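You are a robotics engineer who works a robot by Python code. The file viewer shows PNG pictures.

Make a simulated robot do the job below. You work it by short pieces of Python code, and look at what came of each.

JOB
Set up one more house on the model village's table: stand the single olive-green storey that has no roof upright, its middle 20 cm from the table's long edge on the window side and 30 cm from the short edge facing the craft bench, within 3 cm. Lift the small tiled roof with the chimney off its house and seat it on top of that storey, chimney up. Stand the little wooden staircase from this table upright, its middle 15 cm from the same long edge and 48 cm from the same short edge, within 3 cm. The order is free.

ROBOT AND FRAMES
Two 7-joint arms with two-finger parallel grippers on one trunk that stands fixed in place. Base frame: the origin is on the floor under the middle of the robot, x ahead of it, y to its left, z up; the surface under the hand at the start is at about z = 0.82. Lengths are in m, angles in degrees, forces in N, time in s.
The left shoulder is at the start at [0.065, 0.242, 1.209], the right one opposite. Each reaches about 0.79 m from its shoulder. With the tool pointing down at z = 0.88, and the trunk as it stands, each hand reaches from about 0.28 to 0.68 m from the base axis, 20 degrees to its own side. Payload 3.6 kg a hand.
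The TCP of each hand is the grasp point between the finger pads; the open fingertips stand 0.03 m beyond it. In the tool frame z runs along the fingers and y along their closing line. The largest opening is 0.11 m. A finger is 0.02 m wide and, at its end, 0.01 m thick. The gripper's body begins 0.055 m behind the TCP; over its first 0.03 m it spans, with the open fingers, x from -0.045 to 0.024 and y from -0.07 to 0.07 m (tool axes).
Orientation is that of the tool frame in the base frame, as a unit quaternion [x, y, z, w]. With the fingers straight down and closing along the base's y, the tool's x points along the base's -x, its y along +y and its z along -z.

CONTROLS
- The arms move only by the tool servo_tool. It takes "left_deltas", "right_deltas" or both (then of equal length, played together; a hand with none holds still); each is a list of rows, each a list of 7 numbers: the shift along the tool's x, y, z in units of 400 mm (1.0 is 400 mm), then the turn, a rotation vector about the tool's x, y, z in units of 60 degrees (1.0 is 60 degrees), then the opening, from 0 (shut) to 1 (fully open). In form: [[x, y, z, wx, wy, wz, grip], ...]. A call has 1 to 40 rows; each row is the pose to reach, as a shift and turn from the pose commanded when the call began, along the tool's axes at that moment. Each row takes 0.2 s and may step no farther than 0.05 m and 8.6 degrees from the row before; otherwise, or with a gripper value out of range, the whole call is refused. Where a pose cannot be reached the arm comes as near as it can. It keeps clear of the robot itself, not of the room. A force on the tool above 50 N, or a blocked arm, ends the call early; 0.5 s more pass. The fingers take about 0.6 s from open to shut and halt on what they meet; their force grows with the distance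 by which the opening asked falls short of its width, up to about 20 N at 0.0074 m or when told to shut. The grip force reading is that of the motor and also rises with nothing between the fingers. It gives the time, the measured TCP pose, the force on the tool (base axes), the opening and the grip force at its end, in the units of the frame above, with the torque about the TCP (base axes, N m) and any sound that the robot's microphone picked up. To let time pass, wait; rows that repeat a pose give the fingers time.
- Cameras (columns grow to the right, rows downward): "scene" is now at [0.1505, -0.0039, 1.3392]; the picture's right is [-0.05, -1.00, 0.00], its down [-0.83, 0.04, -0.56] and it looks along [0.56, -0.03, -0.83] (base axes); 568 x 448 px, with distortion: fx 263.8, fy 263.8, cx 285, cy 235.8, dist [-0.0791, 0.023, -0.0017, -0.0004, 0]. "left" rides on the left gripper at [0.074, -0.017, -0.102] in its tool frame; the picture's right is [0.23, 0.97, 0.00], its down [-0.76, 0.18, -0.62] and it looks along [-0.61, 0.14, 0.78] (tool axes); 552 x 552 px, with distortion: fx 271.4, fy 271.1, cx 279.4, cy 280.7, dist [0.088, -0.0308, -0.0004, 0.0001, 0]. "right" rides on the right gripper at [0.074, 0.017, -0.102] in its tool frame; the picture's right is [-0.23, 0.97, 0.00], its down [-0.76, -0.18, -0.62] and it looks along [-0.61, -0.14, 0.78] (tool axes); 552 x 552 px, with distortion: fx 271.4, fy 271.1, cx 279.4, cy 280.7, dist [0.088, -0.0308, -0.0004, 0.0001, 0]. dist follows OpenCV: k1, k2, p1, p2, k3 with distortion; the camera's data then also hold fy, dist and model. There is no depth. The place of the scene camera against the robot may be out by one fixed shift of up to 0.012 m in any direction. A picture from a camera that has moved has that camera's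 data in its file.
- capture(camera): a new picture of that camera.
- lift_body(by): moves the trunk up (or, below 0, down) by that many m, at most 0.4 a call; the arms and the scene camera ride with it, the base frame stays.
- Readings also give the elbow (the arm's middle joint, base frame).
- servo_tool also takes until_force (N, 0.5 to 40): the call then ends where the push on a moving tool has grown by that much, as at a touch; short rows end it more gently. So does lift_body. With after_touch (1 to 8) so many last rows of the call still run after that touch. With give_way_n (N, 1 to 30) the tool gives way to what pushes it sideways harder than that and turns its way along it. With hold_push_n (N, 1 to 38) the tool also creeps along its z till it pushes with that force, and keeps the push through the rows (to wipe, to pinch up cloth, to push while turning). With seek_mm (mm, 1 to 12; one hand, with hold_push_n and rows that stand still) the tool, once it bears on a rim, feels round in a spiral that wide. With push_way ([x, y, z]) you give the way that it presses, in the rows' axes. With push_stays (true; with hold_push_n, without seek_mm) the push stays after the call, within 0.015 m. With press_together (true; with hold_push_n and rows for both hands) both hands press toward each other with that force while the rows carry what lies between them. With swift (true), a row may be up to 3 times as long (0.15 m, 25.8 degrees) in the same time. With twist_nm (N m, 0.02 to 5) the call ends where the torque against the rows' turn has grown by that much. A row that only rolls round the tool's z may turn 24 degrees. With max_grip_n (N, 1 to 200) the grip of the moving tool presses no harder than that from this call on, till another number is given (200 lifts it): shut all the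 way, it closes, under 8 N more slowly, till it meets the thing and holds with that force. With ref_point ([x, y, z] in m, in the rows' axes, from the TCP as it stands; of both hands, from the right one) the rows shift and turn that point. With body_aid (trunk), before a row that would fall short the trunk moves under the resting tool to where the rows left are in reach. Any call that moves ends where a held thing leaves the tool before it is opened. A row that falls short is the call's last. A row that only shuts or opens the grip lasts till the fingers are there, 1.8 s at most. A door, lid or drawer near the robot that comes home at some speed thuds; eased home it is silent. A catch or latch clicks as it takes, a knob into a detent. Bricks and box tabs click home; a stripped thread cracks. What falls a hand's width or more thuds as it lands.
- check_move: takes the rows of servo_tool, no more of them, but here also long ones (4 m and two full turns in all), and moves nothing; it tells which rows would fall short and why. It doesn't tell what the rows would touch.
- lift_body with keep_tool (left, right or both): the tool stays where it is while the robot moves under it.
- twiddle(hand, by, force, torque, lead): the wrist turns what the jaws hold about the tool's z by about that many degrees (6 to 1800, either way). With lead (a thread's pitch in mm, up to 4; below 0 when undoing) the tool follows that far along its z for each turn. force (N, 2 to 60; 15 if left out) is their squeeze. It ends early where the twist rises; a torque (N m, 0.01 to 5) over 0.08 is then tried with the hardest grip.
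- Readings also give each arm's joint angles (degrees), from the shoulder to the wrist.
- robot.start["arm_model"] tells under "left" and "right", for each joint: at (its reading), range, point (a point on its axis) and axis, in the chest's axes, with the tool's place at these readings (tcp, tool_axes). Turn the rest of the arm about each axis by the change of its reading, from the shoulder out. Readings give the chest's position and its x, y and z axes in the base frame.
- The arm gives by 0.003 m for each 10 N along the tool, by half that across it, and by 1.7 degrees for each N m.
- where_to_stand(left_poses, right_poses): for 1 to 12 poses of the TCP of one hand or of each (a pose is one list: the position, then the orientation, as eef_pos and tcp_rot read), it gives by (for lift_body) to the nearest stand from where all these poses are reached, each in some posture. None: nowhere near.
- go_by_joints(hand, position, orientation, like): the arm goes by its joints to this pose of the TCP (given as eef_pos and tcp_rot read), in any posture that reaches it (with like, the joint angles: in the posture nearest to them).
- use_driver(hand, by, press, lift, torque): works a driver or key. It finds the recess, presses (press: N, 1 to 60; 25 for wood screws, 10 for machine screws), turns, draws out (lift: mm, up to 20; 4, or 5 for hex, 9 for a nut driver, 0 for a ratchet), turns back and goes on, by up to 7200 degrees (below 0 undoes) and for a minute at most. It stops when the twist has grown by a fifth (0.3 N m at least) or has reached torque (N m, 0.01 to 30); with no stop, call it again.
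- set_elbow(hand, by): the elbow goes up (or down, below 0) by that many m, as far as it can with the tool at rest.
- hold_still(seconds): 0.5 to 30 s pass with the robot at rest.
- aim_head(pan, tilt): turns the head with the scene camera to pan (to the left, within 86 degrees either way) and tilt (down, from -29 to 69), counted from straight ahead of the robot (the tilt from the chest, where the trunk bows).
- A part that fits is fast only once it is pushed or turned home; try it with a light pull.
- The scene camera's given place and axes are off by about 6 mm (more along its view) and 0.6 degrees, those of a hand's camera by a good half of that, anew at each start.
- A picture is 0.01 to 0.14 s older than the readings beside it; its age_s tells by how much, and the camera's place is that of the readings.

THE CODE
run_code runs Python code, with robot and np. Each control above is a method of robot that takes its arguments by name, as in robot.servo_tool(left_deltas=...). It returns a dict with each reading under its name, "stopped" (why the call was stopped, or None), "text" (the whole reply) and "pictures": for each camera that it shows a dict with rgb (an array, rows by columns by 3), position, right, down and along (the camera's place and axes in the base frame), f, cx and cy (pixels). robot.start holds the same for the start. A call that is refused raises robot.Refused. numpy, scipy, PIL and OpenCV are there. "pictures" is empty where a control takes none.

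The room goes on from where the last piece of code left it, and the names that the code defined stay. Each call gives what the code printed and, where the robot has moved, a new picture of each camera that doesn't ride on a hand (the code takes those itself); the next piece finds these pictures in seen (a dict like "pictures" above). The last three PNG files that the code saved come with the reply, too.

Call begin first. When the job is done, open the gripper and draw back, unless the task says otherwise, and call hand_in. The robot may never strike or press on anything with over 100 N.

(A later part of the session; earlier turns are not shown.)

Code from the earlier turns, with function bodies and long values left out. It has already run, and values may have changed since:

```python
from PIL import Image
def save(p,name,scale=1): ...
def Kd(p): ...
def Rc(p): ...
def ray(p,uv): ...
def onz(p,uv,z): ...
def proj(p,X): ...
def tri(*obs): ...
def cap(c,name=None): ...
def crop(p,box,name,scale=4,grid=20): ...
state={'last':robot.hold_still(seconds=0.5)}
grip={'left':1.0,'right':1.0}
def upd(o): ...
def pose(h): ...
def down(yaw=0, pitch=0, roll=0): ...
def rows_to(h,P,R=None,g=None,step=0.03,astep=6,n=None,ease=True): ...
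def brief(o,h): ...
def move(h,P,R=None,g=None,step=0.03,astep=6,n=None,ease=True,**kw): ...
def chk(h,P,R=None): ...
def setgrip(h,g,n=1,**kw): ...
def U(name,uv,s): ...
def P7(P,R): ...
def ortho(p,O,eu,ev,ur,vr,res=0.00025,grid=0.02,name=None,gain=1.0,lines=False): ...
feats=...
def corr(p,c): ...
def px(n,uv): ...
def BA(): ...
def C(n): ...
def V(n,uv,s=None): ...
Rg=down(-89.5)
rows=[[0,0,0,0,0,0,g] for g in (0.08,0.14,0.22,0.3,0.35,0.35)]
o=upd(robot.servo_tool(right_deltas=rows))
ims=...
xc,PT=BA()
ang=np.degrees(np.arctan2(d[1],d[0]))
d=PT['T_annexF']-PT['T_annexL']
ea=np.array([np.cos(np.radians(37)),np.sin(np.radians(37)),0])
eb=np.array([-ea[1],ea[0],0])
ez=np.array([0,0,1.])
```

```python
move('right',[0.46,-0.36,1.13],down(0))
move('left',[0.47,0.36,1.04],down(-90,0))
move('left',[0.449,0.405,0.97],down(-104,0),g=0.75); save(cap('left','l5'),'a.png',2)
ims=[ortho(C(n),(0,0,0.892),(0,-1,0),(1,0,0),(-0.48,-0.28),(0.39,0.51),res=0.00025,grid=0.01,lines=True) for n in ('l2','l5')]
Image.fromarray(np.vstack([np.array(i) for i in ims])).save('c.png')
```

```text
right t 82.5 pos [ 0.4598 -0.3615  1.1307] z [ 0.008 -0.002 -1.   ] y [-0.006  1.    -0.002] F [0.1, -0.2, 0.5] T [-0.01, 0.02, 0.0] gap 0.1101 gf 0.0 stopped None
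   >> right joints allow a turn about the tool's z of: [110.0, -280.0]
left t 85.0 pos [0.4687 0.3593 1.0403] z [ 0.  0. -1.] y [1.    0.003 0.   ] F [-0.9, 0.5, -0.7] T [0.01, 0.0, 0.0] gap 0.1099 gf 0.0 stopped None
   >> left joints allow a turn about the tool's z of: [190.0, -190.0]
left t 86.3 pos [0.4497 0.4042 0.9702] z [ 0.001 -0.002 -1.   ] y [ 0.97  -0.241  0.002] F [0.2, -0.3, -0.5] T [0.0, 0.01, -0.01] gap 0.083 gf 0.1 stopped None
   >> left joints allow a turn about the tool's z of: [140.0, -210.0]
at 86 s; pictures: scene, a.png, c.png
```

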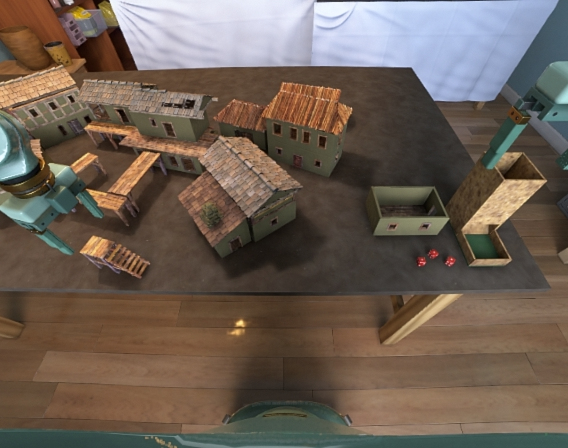

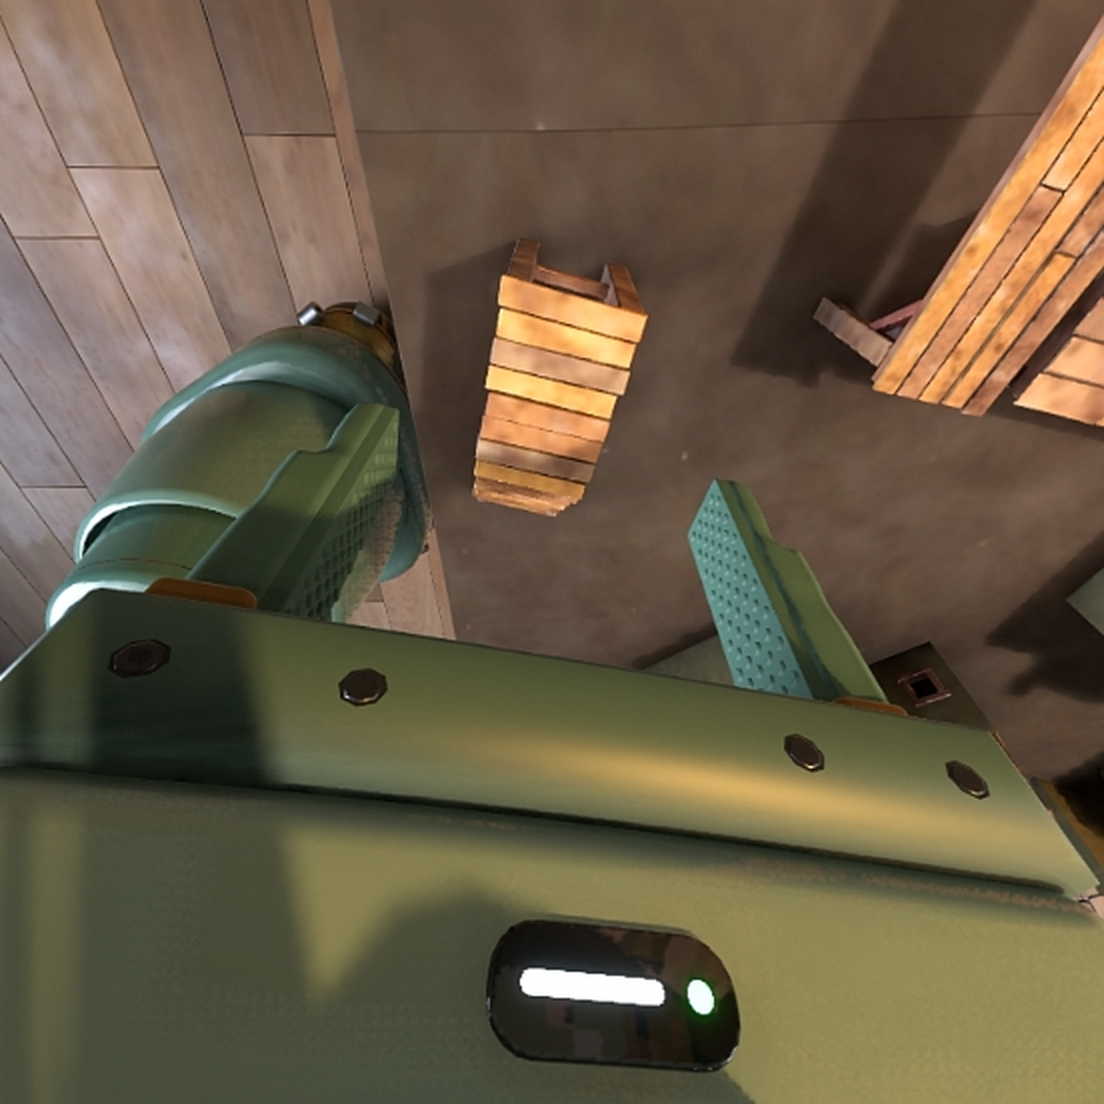

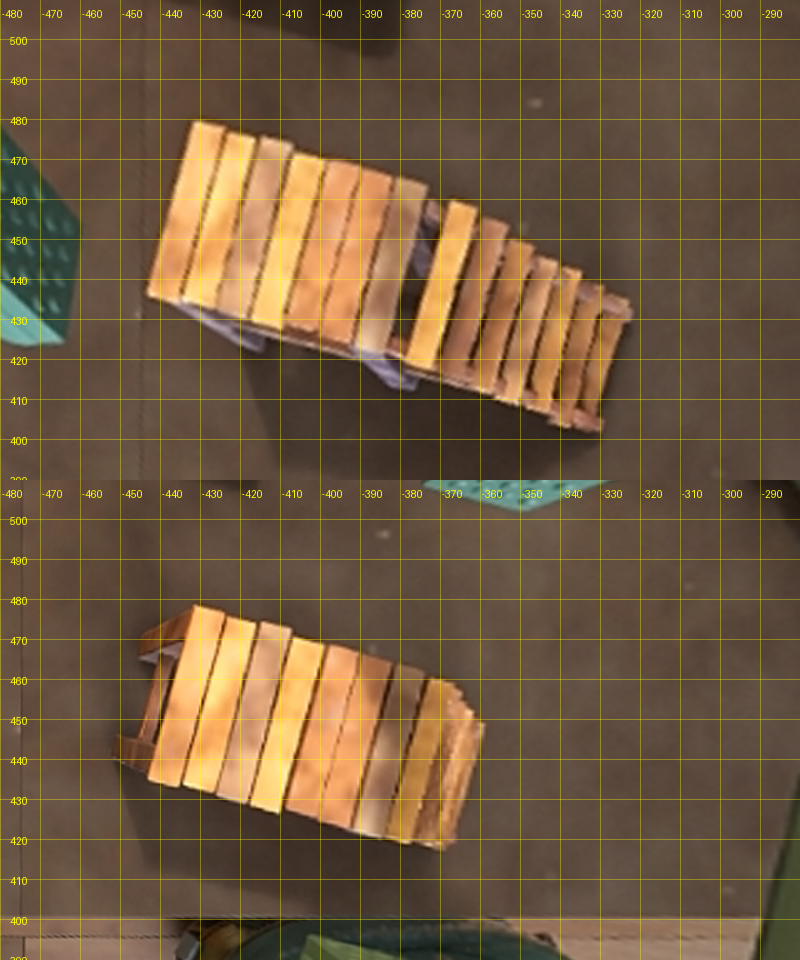

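```python
Rs=down(-104.2)
move('left',[0.4478,0.398,0.94],Rs,g=0.66)
move('left',[0.4478,0.398,0.893],Rs,step=0.012,until_force=3)
save(cap('left','l6'),'a.png',1.5)
rows=[[0,0,0,0,0,0,g] for g in (0.58,0.52,0.47,0.43,0.39,0.35,0.3,0.3,0.3)]
o=upd(robot.servo_tool(left_deltas=rows,max_grip_n=12)); grip['left']=0.3; brief(o,'left')
ps,_=pose('left')
move('left',ps+[0,0,0.025],Rs,step=0.008)
save(cap('left','l7'),'b.png',1.5)
```

```text
left t 87.1 pos [0.4488 0.3977 0.9414] z [-0.002 -0.001 -1.   ] y [ 0.968 -0.251 -0.001] F [0.4, 0.8, -0.8] T [-0.03, -0.01, 0.03] gap 0.0732 gf 0.1 stopped None
   >> left joints allow a turn about the tool's z of: [130.0, -210.0]
left t 89.6 pos [0.4476 0.4    0.8922] z [-0.001  0.007 -1.   ] y [ 0.97  -0.243 -0.002] F [-0.4, -0.9, -0.3] T [-0.02, 0.03, 0.01] gap 0.0732 gf 0.1 stopped None
   >> left joints allow a turn about the tool's z of: [130.0, -210.0]
left t 92.6 pos [0.4476 0.4003 0.8922] z [-0.001  0.007 -1.   ] y [ 0.97  -0.243 -0.002] F [0.0, -0.8, 4.0] T [0.02, -0.01, -0.01] gap 0.0452 gf 11.5 stopped None
   >> left joints allow a turn about the tool's z of: [130.0, -220.0]
left t 93.8 pos [0.447  0.3996 0.9142] z [ 0.004 -0.002 -1.   ] y [ 0.97  -0.243  0.004] F [0.3, -0.5, -0.8] T [0.0, -0.01, -0.02] gap 0.0452 gf 11.1 stopped None
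   >> left joints allow a turn about the tool's z of: [130.0, -210.0]
at 94 s; pictures: scene, a.png, b.png
```

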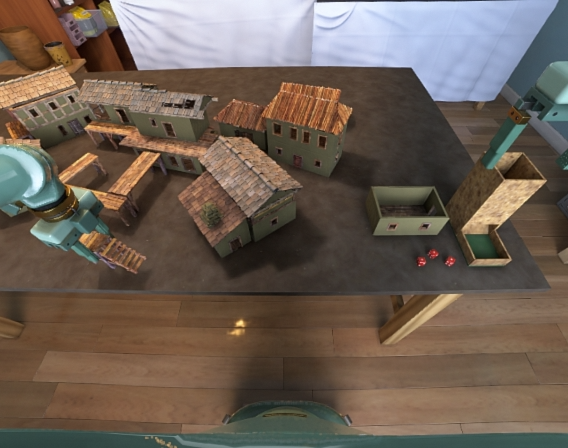

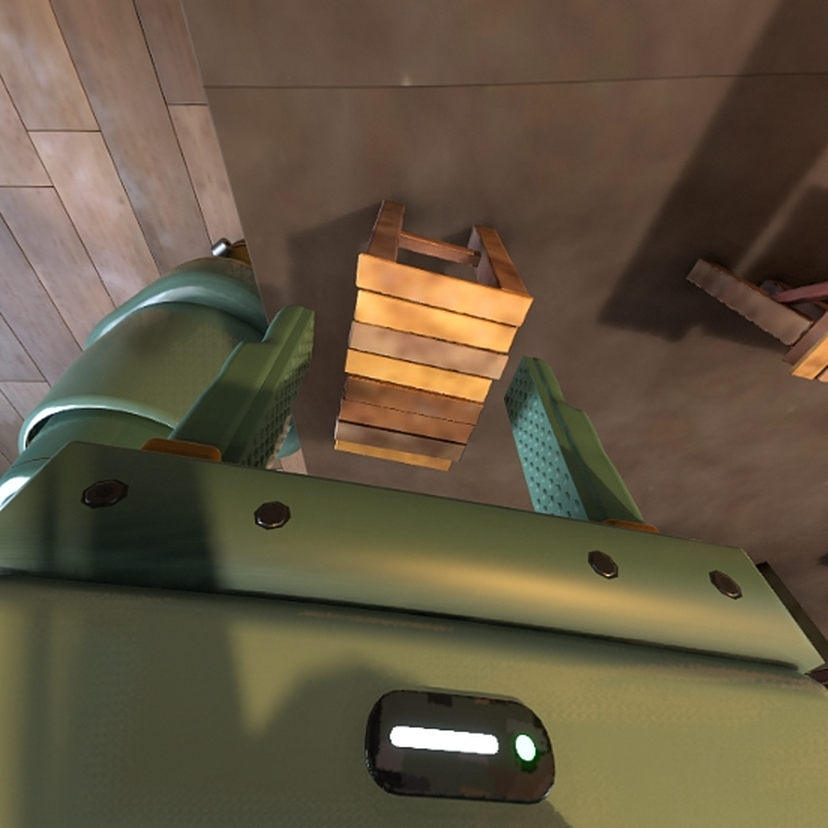

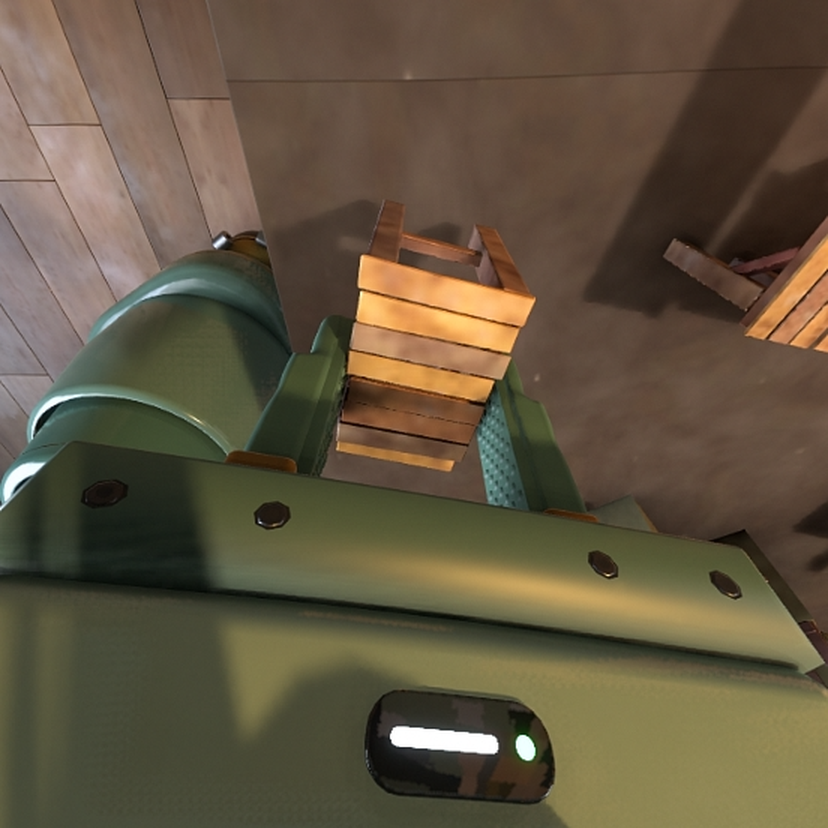

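```python
move('left',[0.447,0.399,1.08],Rs,step=0.03)
move('left',[0.46,0.15,1.085],down(-50),step=0.03)
chk('left',[0.517,-0.115,1.08],down(0))
move('left',[0.517,-0.115,1.08],down(0),step=0.03)
print(state['last']['left_elbow'],state['last']['left_joint angles'])
chk('left',[0.517,-0.115,0.89],down(0))
save(cap('left','l8'),'b.png',1.5)
```

```text
left t 95.9 pos [0.4487 0.4003 1.0811] z [-0.002 -0.001 -1.   ] y [ 0.97  -0.244 -0.001] F [0.2, 0.0, 0.3] T [-0.02, -0.01, 0.01] gap 0.0452 gf 11.3 stopped None
   >> left joints allow a turn about the tool's z of: [170.0, -210.0]
left t 99.2 pos [0.46   0.1496 1.0862] z [-0.006 -0.004 -1.   ] y [ 0.768  0.641 -0.007] F [-0.9, 0.3, 0.2] T [0.0, -0.01, -0.03] gap 0.0452 gf 11.4 stopped None
   >> left joints allow a turn about the tool's z of: [260.0, -160.0]
every row is in reach
left t 102.5 pos [ 0.5154 -0.1159  1.0773] z [ 0.004  0.006 -1.   ] y [-0.002  1.     0.006] F [0.0, 0.5, -0.8] T [0.01, -0.02, 0.03] gap 0.0452 gf 11.0 stopped None
   >> left joints allow a turn about the tool's z of: [280.0, -90.0]
[0.3494, 0.1226, 1.2624] [108.7, -17.4, -99.0, 44.3, 141.1, -108.8, 95.8]
every row is in reach
at 102 s; pictures: scene, b.png
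```

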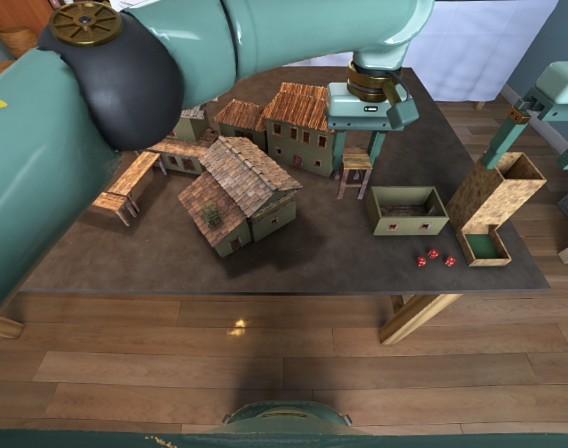

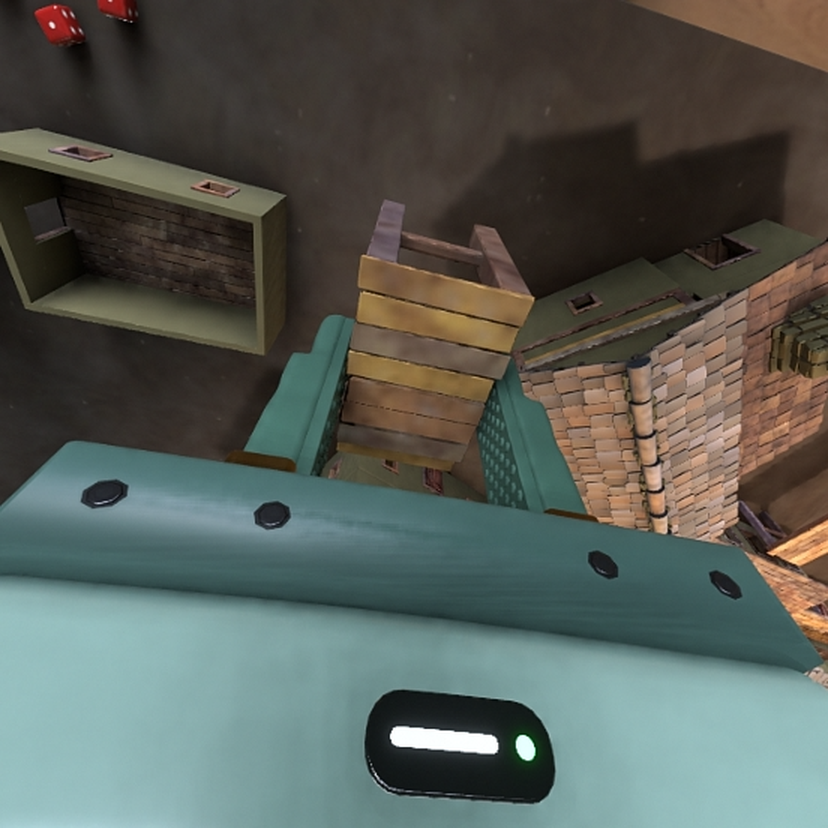

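```python
Rp=down(15); Pp=np.array([0.5178,-0.120])
move('left',[*Pp,0.97],Rp,step=0.025)
print(state['last']['left_elbow'])
move('left',[*Pp,0.903],Rp,step=0.012,until_force=4)
save(cap('left','l9'),'b.png',1.5)
move('left',[*Pp,0.888],Rp,n=12,ease=False,until_force=2.5)
o=upd(robot.hold_still(seconds=1)); brief(o,'left')
```

```text
left t 104.2 pos [ 0.5191 -0.1198  0.9706] z [ 0.  0. -1.] y [-0.258  0.966  0.   ] F [0.5, -0.2, -0.3] T [0.0, -0.02, 0.05] gap 0.0452 gf 11.3 stopped None
   >> left joints allow a turn about the tool's z of: [280.0, -70.0]
[0.3496, 0.1104, 1.2025]
left t 107.7 pos [ 0.517  -0.1204  0.9019] z [ 0.  0. -1.] y [-0.254  0.967  0.   ] F [-0.1, 0.2, 0.2] T [-0.03, -0.01, 0.0] gap 0.0452 gf 11.3 stopped None
   >> left joints allow a turn about the tool's z of: [270.0, -70.0]
left t 110.7 pos [ 0.5186 -0.1209  0.893 ] z [-0.     0.002 -1.   ] y [-0.262  0.965  0.002] F [0.9, -0.1, 3.2] T [0.0, 0.02, 0.04] gap 0.0452 gf 11.4 stopped stopped in row 12 (left hand): the force on the tool changed by as much as was asked; the commanded pose now lies on the row's line, as far along as the tool got
   >> left joints allow a turn about the tool's z of: [270.0, -70.0]
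   >> stopped in row 12 (left hand): the force on the tool changed by as much as was asked; the commanded pose now lies on the row's line, as far along as the tool got
left t 111.7 pos [ 0.5185 -0.1209  0.8929] z [-0.002 -0.    -1.   ] y [-0.262  0.965  0.   ] F [0.8, 0.1, 0.2] T [0.01, 0.03, 0.01] gap 0.0452 gf 11.2 stopped None
at 112 s; pictures: scene, b.png
```

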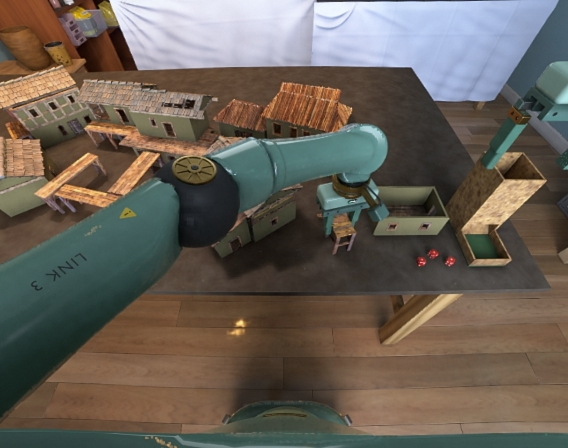

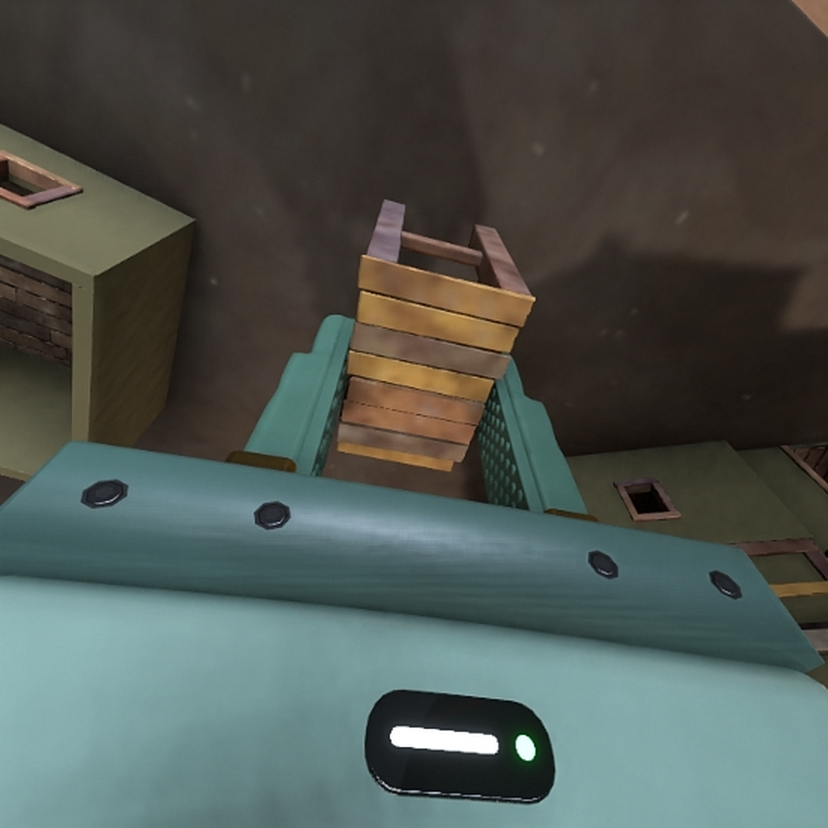

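```python
rows=[[0,0,0,0,0,0,g] for g in (0.42,0.47,0.54,0.62,0.68,0.68)]
o=upd(robot.servo_tool(left_deltas=rows)); grip['left']=0.68; brief(o,'left')
move('left',[*Pp,0.96],Rp,step=0.015)
move('left',[0.515,-0.115,1.04],down(10),g=1.0); save(cap('left','l10'),'a.png',2)
move('left',[0.47,0.0,1.08],down(-30)); save(cap('left','l11'),'b.png',2)
move('left',[0.40,0.45,1.10],down(-30))
```

```text
left t 113.5 pos [ 0.5182 -0.1199  0.8927] z [ 0.004 -0.001 -1.   ] y [-0.262  0.965 -0.003] F [0.0, 0.4, 0.6] T [0.02, 0.02, -0.01] gap 0.0744 gf 0.0 stopped None
   >> left joints allow a turn about the tool's z of: [270.0, -70.0]
left t 115.2 pos [ 0.5178 -0.1208  0.9593] z [-0.006 -0.003 -1.   ] y [-0.262  0.965 -0.001] F [-0.1, 0.3, -0.4] T [0.0, -0.01, -0.02] gap 0.0744 gf 0.2 stopped None
   >> left joints allow a turn about the tool's z of: [280.0, -70.0]
left t 116.6 pos [ 0.5146 -0.1146  1.0402] z [ 0.002  0.002 -1.   ] y [-0.173  0.985  0.002] F [0.0, -0.2, 0.1] T [0.01, 0.01, -0.01] gap 0.1099 gf 0.0 stopped None
   >> left joints allow a turn about the tool's z of: [290.0, -80.0]
left t 119.2 pos [0.4709 0.0006 1.0807] z [-0.001 -0.002 -1.   ] y [ 0.499  0.867 -0.002] F [0.4, 0.2, -0.1] T [0.0, 0.01, -0.01] gap 0.1099 gf 0.1 stopped None
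   >> left joints allow a turn about the tool's z of: [290.0, -120.0]
left t 124.1 pos [0.401  0.4504 1.1001] z [-0.001 -0.002 -1.   ] y [ 0.502  0.865 -0.002] F [-0.5, -0.4, -0.8] T [0.0, 0.02, 0.0] gap 0.1099 gf 0.0 stopped None
   >> left joints allow a turn about the tool's z of: [220.0, -130.0]
at 124 s; pictures: scene, a.png, b.png
```

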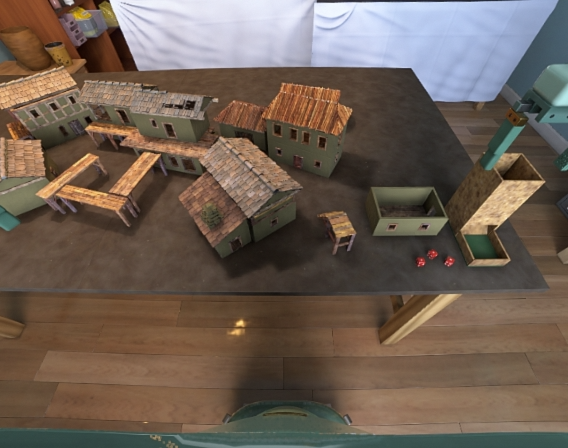

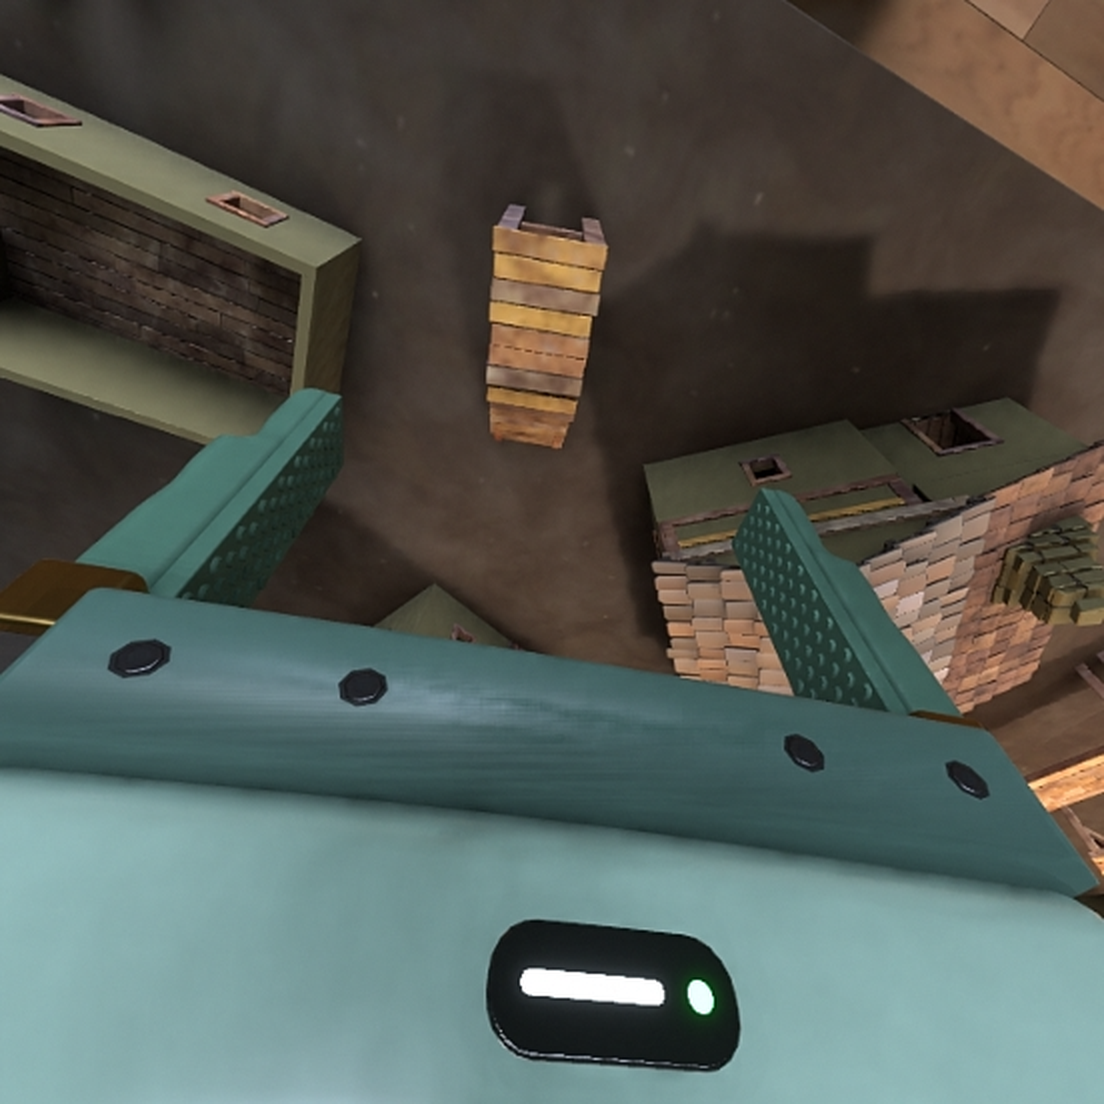

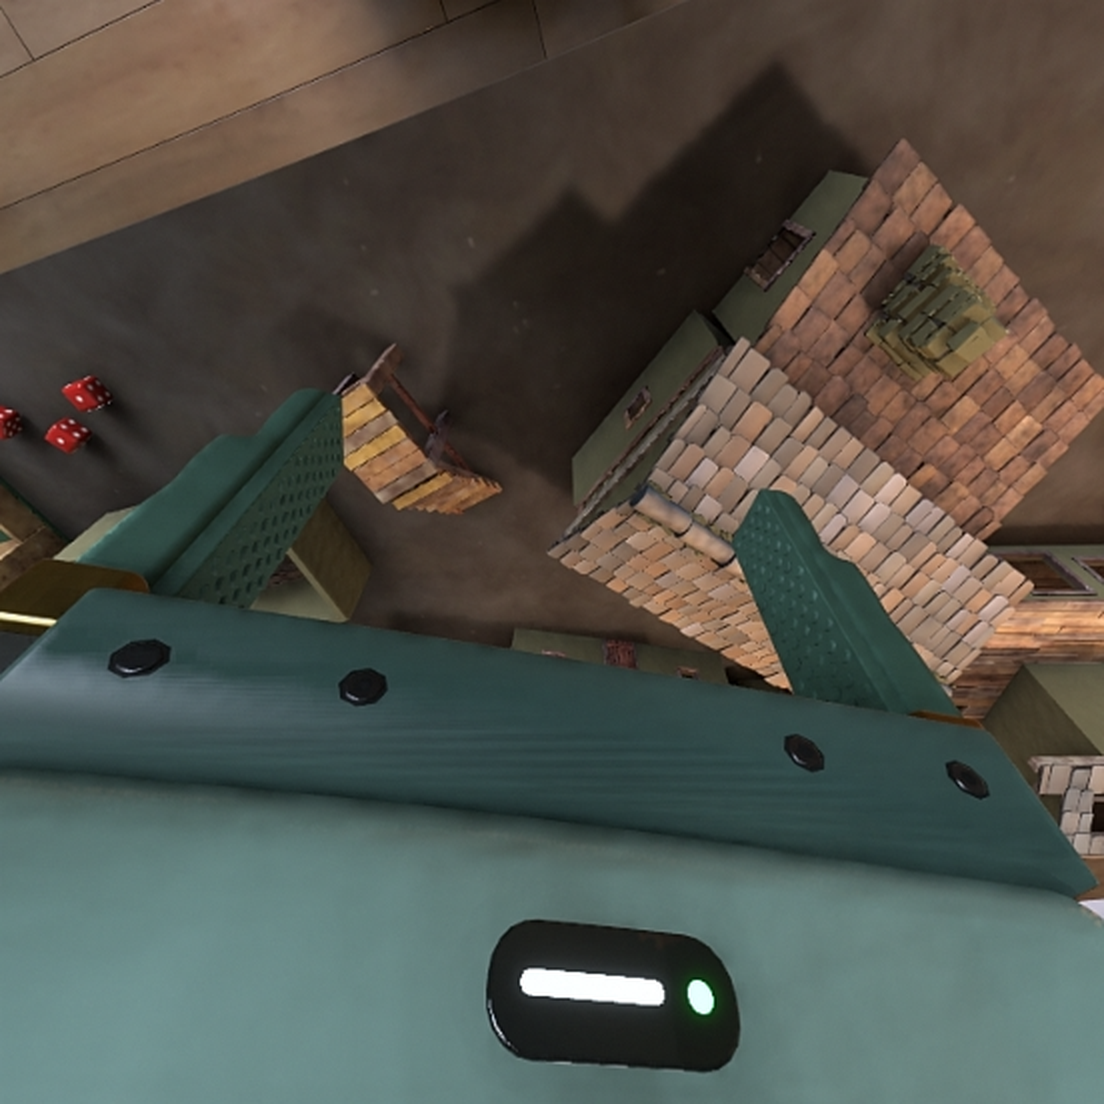

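```python
q=[onz(*V('l10',(493,226)),0.892),onz(*V('l10',(607,246)),0.892),onz(*V('l10',(494,440)),0.829),onz(*V('l10',(561,449)),0.829)]
print(np.array(q),np.mean(q,0))
print('storey n+',onz(*V('l10',(316,268)),0.8875))
ch=0.512*ea-0.183*eb; print(ch)
print(robot.where_to_stand(right_poses=[P7(ch+[0,0,0.952],down(127)),P7(ch+[0,0,1.05],down(127)),P7(ch+0.02*eb+[0,0,0.955],down(127)),P7(ch+0.02*eb+[0,0,1.08],down(127)),P7([0.59,-0.264,0.95],down(0))])['text'])
print(robot.where_to_stand(right_poses=[P7(ch+[0,0,0.952],down(127)),P7(ch+0.02*eb+[0,0,0.955],down(127)),P7(ch+0.02*eb+[0,0,1.0],down(127)),P7([0.59,-0.264,0.95],down(0))])['text'])
print(state['last']['text'])
```

```text
[[ 0.4878 -0.1536  0.892 ]
 [ 0.4762 -0.1098  0.892 ]
 [ 0.6032 -0.1209  0.829 ]
 [ 0.5923 -0.08    0.829 ]] [ 0.5399 -0.1161  0.8605]
storey n+ [ 0.5317 -0.2157  0.8875]
[0.519 0.162 0.   ]
by: None
by: None
t: 124.1
left_eef_pos: [0.401, 0.4504, 1.1001]
left_tcp_rot: [0.26, 0.966, -0.001, 0.0]
left_contact_force: [-0.5, -0.4, -0.8]
left_wrist_torque: [0.0, 0.02, 0.0]
left_finger_gap: 0.1099
left_grasp_force: 0.0
left_joint angles: [106.7, 82.2, -86.5, 107.4, 140.7, -127.5, 41.2]
left_elbow: [0.1316, 0.5482, 1.2238]
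right_eef_pos: [0.4586, -0.3636, 1.1317]
right_tcp_rot: [-0.003, 1.0, -0.002, 0.003]
right_contact_force: [-0.5, -0.3, 0.0]
right_wrist_torque: [-0.01, 0.02, 0.01]
right_finger_gap: 0.1101
right_grasp_force: 0.0
right_joint angles: [113.3, 64.6, -91.1, 101.5, 144.4, -127.0, 82.5]
right_elbow: [0.2174, -0.5107, 1.2562]
left joints allow a turn about the tool's z of: [220.0, -130.0]
trunk travel left (down, up): [-0.326, 0.437]
chest position: [0.0435, 0.0001, 1.2149]
chest axes: [[0.9924, 0.0, -0.1232], [0.0, 1.0, -0.0001], [0.1232, 0.0001, 0.9924]]
head pan, tilt: [0.0, 54.9]
at 124 s; pictures: scene
```

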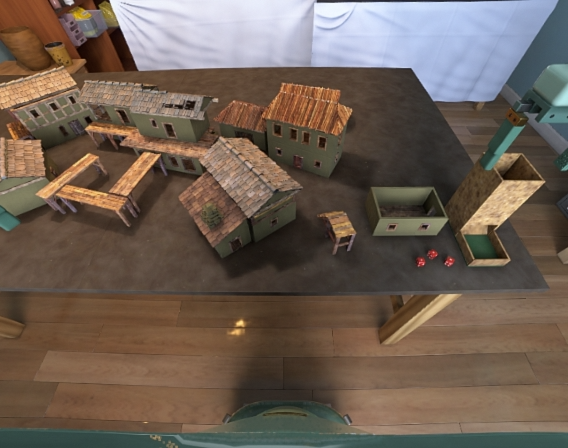

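```python
def wts(h,L): return robot.where_to_stand(**{h+'_poses':[P7(*x) for x in L]})['text']
for yaw,pit in [(127,0),(127,10),(127,20),(127,30),(-53,0),(-53,-15)]:
    R=down(yaw,pit)
    print(yaw,pit,[wts('right',[(ch+e*eb+[0,0,z],R)]) for e,z in ((0,0.952),(0,1.02),(0.015,0.957),(0.015,1.06))], wts('right',[([0.59,-0.264,0.95],down(yaw-127,pit))]))
print('left place',[wts('left',[([0.59,-0.264,0.95],down(0,0,r))]) for r in (0,-15,-30)])
```

```text
127 0 ['by: -0.2', 'by: None', 'by: None', 'by: None'] by: -0.2
127 10 ['by: -0.2', 'by: None', 'by: -0.2', 'by: None'] by: -0.1
127 20 ['by: -0.2', 'by: None', 'by: -0.2', 'by: None'] by: 0.0
127 30 ['by: -0.3', 'by: -0.2', 'by: -0.2', 'by: None'] by: 0.0
-53 0 ['by: -0.2', 'by: None', 'by: -0.2', 'by: None'] by: -0.2
-53 -15 ['by: -0.2', 'by: None', 'by: -0.2', 'by: None'] by: 0.0
left place ['by: None', 'by: None', 'by: None']
at 124 s; pictures: scene
```

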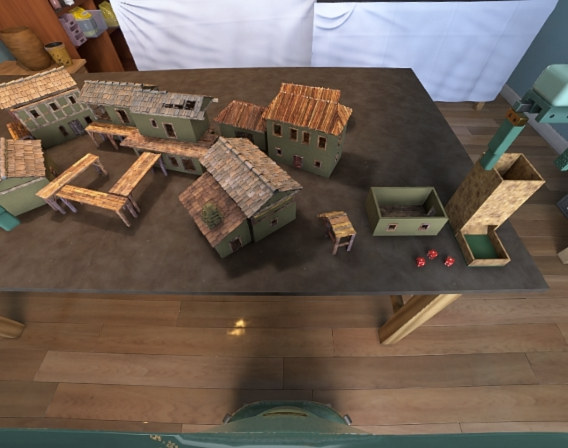

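```python
move('right',[0.45,-0.12,1.08],down(60,10))
o=upd(robot.lift_body(by=-0.2,keep_tool='both')); print(o['text'])
for pit in (0,10,20):
    for e,z in ((0,0.952),(0,0.99),(0.015,0.957),(0.015,1.0),(0,1.03)):
        print(pit,e,z,end=' '); chk('right',ch+e*eb+[0,0,z],down(127,pit))
```

```text
right t 127.6 pos [ 0.4518 -0.1179  1.0791] z [ 0.091  0.149 -0.985] y [-0.866  0.501 -0.004] F [0.2, 0.4, -0.1] T [-0.03, 0.0, -0.01] gap 0.1101 gf 0.1 stopped None
   >> right joints allow a turn about the tool's z of: [170.0, -250.0]
t: 129.2
left_eef_pos: [0.4013, 0.4505, 1.1004]
left_tcp_rot: [0.259, 0.966, 0.0, 0.001]
left_contact_force: [0.0, 0.4, 0.2]
left_wrist_torque: [-0.01, 0.05, 0.02]
left_finger_gap: 0.1099
left_grasp_force: 0.1
left_joint angles: [118.5, 81.9, -83.4, 107.1, 160.0, -147.5, 57.2]
left_elbow: [0.151, 0.5468, 1.1749]
left hand out of reach, approached as far as the arm can: row 1
right_eef_pos: [0.4521, -0.1179, 1.0796]
right_tcp_rot: [-0.498, 0.863, 0.043, 0.078]
right_contact_force: [0.0, 0.3, 0.0]
right_wrist_torque: [-0.02, 0.02, -0.01]
right_finger_gap: 0.1101
right_grasp_force: 0.1
right_joint angles: [109.2, 38.2, -78.0, 113.0, 138.2, -114.5, 54.5]
right_elbow: [0.3405, -0.4117, 1.1959]
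trunk travel left (down, up): [-0.264, 0.499]
chest position: [0.0652, 0.0017, 1.1522]
chest axes: [[0.9835, 0.0, -0.1808], [0.0, 1.0, -0.0001], [0.1808, 0.0001, 0.9835]]
head pan, tilt: [0.0, 54.9]
0 0 0.952 right hand would fall short: row 16, 17 (row 16: joint 2 at its end (1 is at the shoulder); short by 0.006 m and 1.0 degrees; the last pose is in reach with the trunk moved by -0.05 m; with body_aid the robot looks for a place from which the rows are in reach)
0 0 0.99 right hand would fall short: row 16, 17 (row 16: joint 2 at its end (1 is at the shoulder); short by 0.006 m and 1.0 degrees; the last pose is in reach with the trunk moved by -0.1 m; with body_aid the robot looks for a place from which the rows are in reach)
0 0.015 0.957 right hand would fall short: row 16, 17 (row 16: joint 2 at its end (1 is at the shoulder); short by 0.011 m and 2.0 degrees; the last pose is in reach with the trunk moved by -0.15 m; with body_aid the robot looks for a place from which the rows are in reach)
0 0.015 1.0 right hand would fall short: row 16, 17 (row 16: joint 2 at its end (1 is at the shoulder); short by 0.012 m and 3.0 degrees; no clear posture reaches the last pose from here; it does with the tool turned by [9.0, -12.0, 0.0] degrees about the base axes; with body_aid the robot looks for a place from which the rows are in reach)
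0 0 1.03 right hand would fall short: row 16, 17 (row 16: joint 2 at its end (1 is at the shoulder); short by 0.008 m and 2.0 degrees; no clear posture reaches the last pose from here; it does with the tool turned by [9.0, -12.0, 0.0] degrees about the base axes; with body_aid the robot looks for a place from which the rows are in reach)
10 0 0.952 every row is in reach
10 0 0.99 every row is in reach
10 0.015 0.957 every row is in reach
10 0.015 1.0 right hand would fall short: row 17 (row 17: joint 2 at its end (1 is at the shoulder); short by 0.003 m and 1.0 degrees; the last pose is in reach with the trunk moved by -0.05 m; with body_aid the robot looks for a place from which the rows are in reach)
10 0 1.03 every row is in reach
20 0 0.952 every row is in reach
20 0 0.99 every row is in reach
20 0.015 0.957 every row is in reach
20 0.015 1.0 every row is in reach
20 0 1.03 every row is in reach
at 129 s; pictures: scene
```

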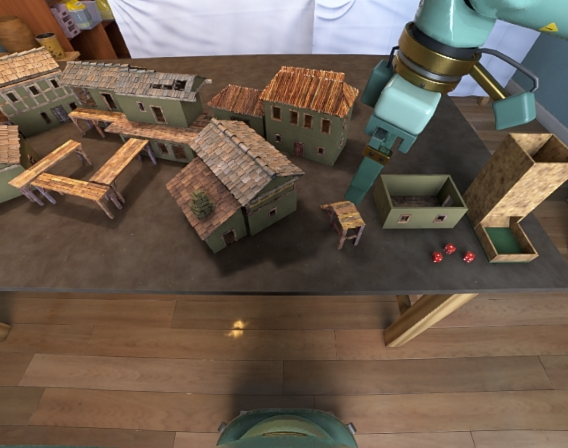

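```python
move('left',[0.43,0.33,0.985],down(-53,40))
o=upd(robot.lift_body(by=-0.04,keep_tool='both')); print(o['stopped'],o['chest position'],o['left_eef_pos'],o['right_eef_pos'])
Rr=down(127,18); tz=Rr.apply([0,0,1])
tip=0.512*ea-0.181*eb+[0,0,0.9245]; Pg=tip-0.03*tz; print(Pg)
chk('right',Pg-0.07*tz,Rr)
move('right',[0.49,0.03,1.07],down(110,18),g=0.5)
move('right',Pg-0.07*tz,Rr,step=0.02)
print(state['last']['right_joint angles'],state['last']['right_elbow'])
save(cap('right','r11'),'a.png',2); save(cap('left','l12'),'b.png',2)
```

```text
left t 131.9 pos [0.43   0.3301 0.9859] z [ 0.386 -0.514 -0.766] y [ 0.799  0.601 -0.   ] F [0.4, 0.0, 0.4] T [0.01, 0.01, 0.01] gap 0.1099 gf 0.2 stopped None
   >> left joints allow a turn about the tool's z of: [160.0, -180.0]
None [0.0801, 0.0002, 1.1146] [0.4301, 0.33, 0.9843] [0.4523, -0.1179, 1.079]
[0.5234 0.1562 0.953 ]
every row is in reach
right t 136.2 pos [0.4888 0.0306 1.0699] z [-0.114  0.292 -0.95 ] y [-0.939 -0.344  0.007] F [0.6, 0.3, -0.6] T [-0.01, 0.01, 0.0] gap 0.0551 gf 0.1 stopped None
   >> right joints allow a turn about the tool's z of: [190.0, -210.0]
right t 138.5 pos [0.5367 0.139  1.0205] z [-0.183  0.251 -0.95 ] y [-0.802 -0.597 -0.003] F [0.4, 0.7, 0.5] T [-0.01, 0.0, -0.01] gap 0.0551 gf 0.1 stopped None
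   >> right joints allow a turn about the tool's z of: [210.0, -150.0]
[103.7, -18.1, -61.5, 40.5, 130.7, -127.2, -21.8] [0.3902, -0.1205, 1.1205]
at 139 s; pictures: scene, a.png, b.png
```

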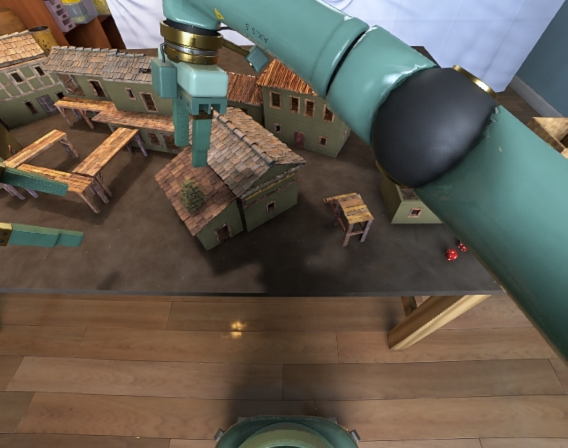

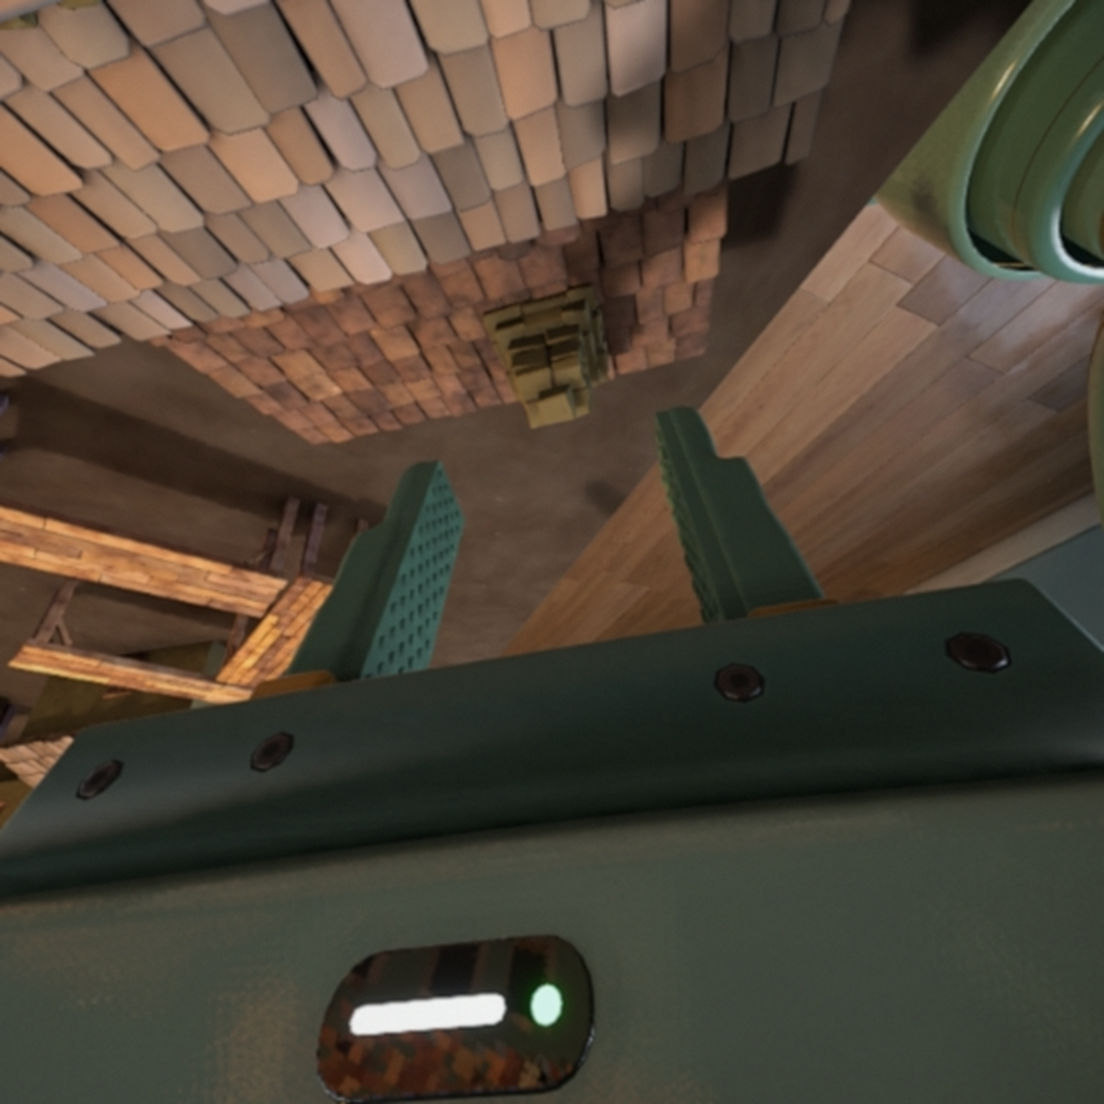

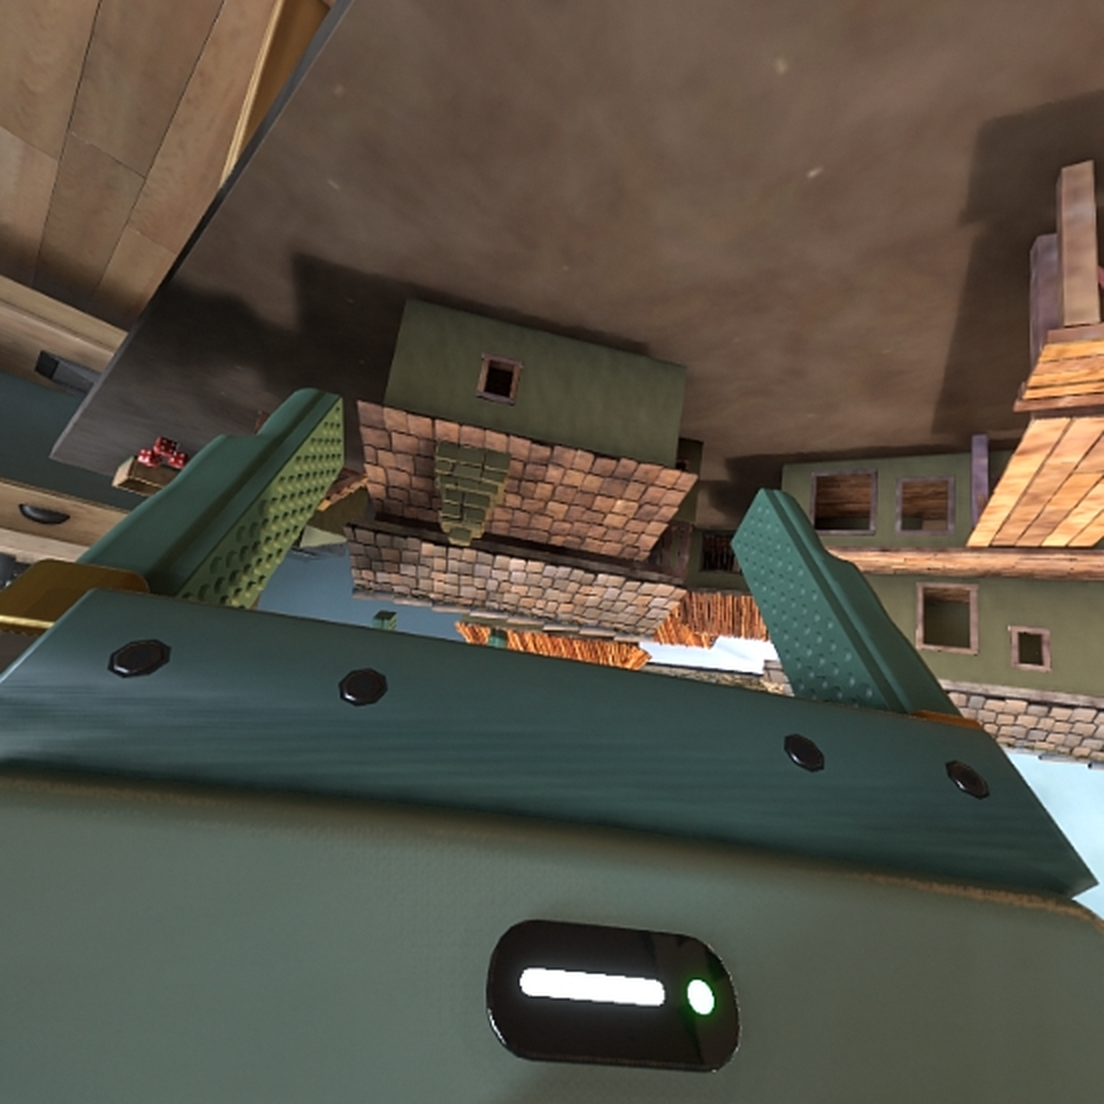

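```python
X,e=tri(V('l11',(637,494)),V('l4',(279,570)),V('r3',(347,658))); print(X,e,X@ea,X@eb)
cam=Pg+Rr.apply([0.074,0.017,-0.102]); print('cam',cam,cam@ea,cam@eb)
X,e=tri(V('r11',(551,410)),V('l12',(461,540)),V('l4',(474,333)),V('l11',(975,343))); print('cap',X,e,X@ea,X@eb)
move('right',Pg-0.025*tz,Rr,step=0.012,until_force=3)
save(cap('right','r12'),'a.png',2); cap('left','l13')
ortho(C('l13'),eb*-0.178,ea,ez,(0.43,0.66),(0.86,1.0),res=0.0002,grid=0.01,name='b.png',lines=True,gain=1.3)
```

```text
[0.5327 0.0198 0.9752] [0.0017, 0.0018, 0.0005] 0.43733712227663973 -0.3047251207880429
cam [0.5712 0.0646 1.0272] 0.49499999999999994 -0.2921684254633344
cap [0.5205 0.163  0.9453] [0.0017, 0.0014, 0.0011, 0.0006] 0.5137493399392835 -0.18309763649724078
right t 140.9 pos [0.5273 0.1497 0.9759] z [-0.185  0.242 -0.953] y [-0.796 -0.605  0.001] F [-0.4, -0.1, -0.4] T [-0.04, -0.01, 0.0] gap 0.0551 gf 0.1 stopped None
   >> right joints allow a turn about the tool's z of: [210.0, -150.0]
at 141 s; pictures: scene, a.png, b.png
```

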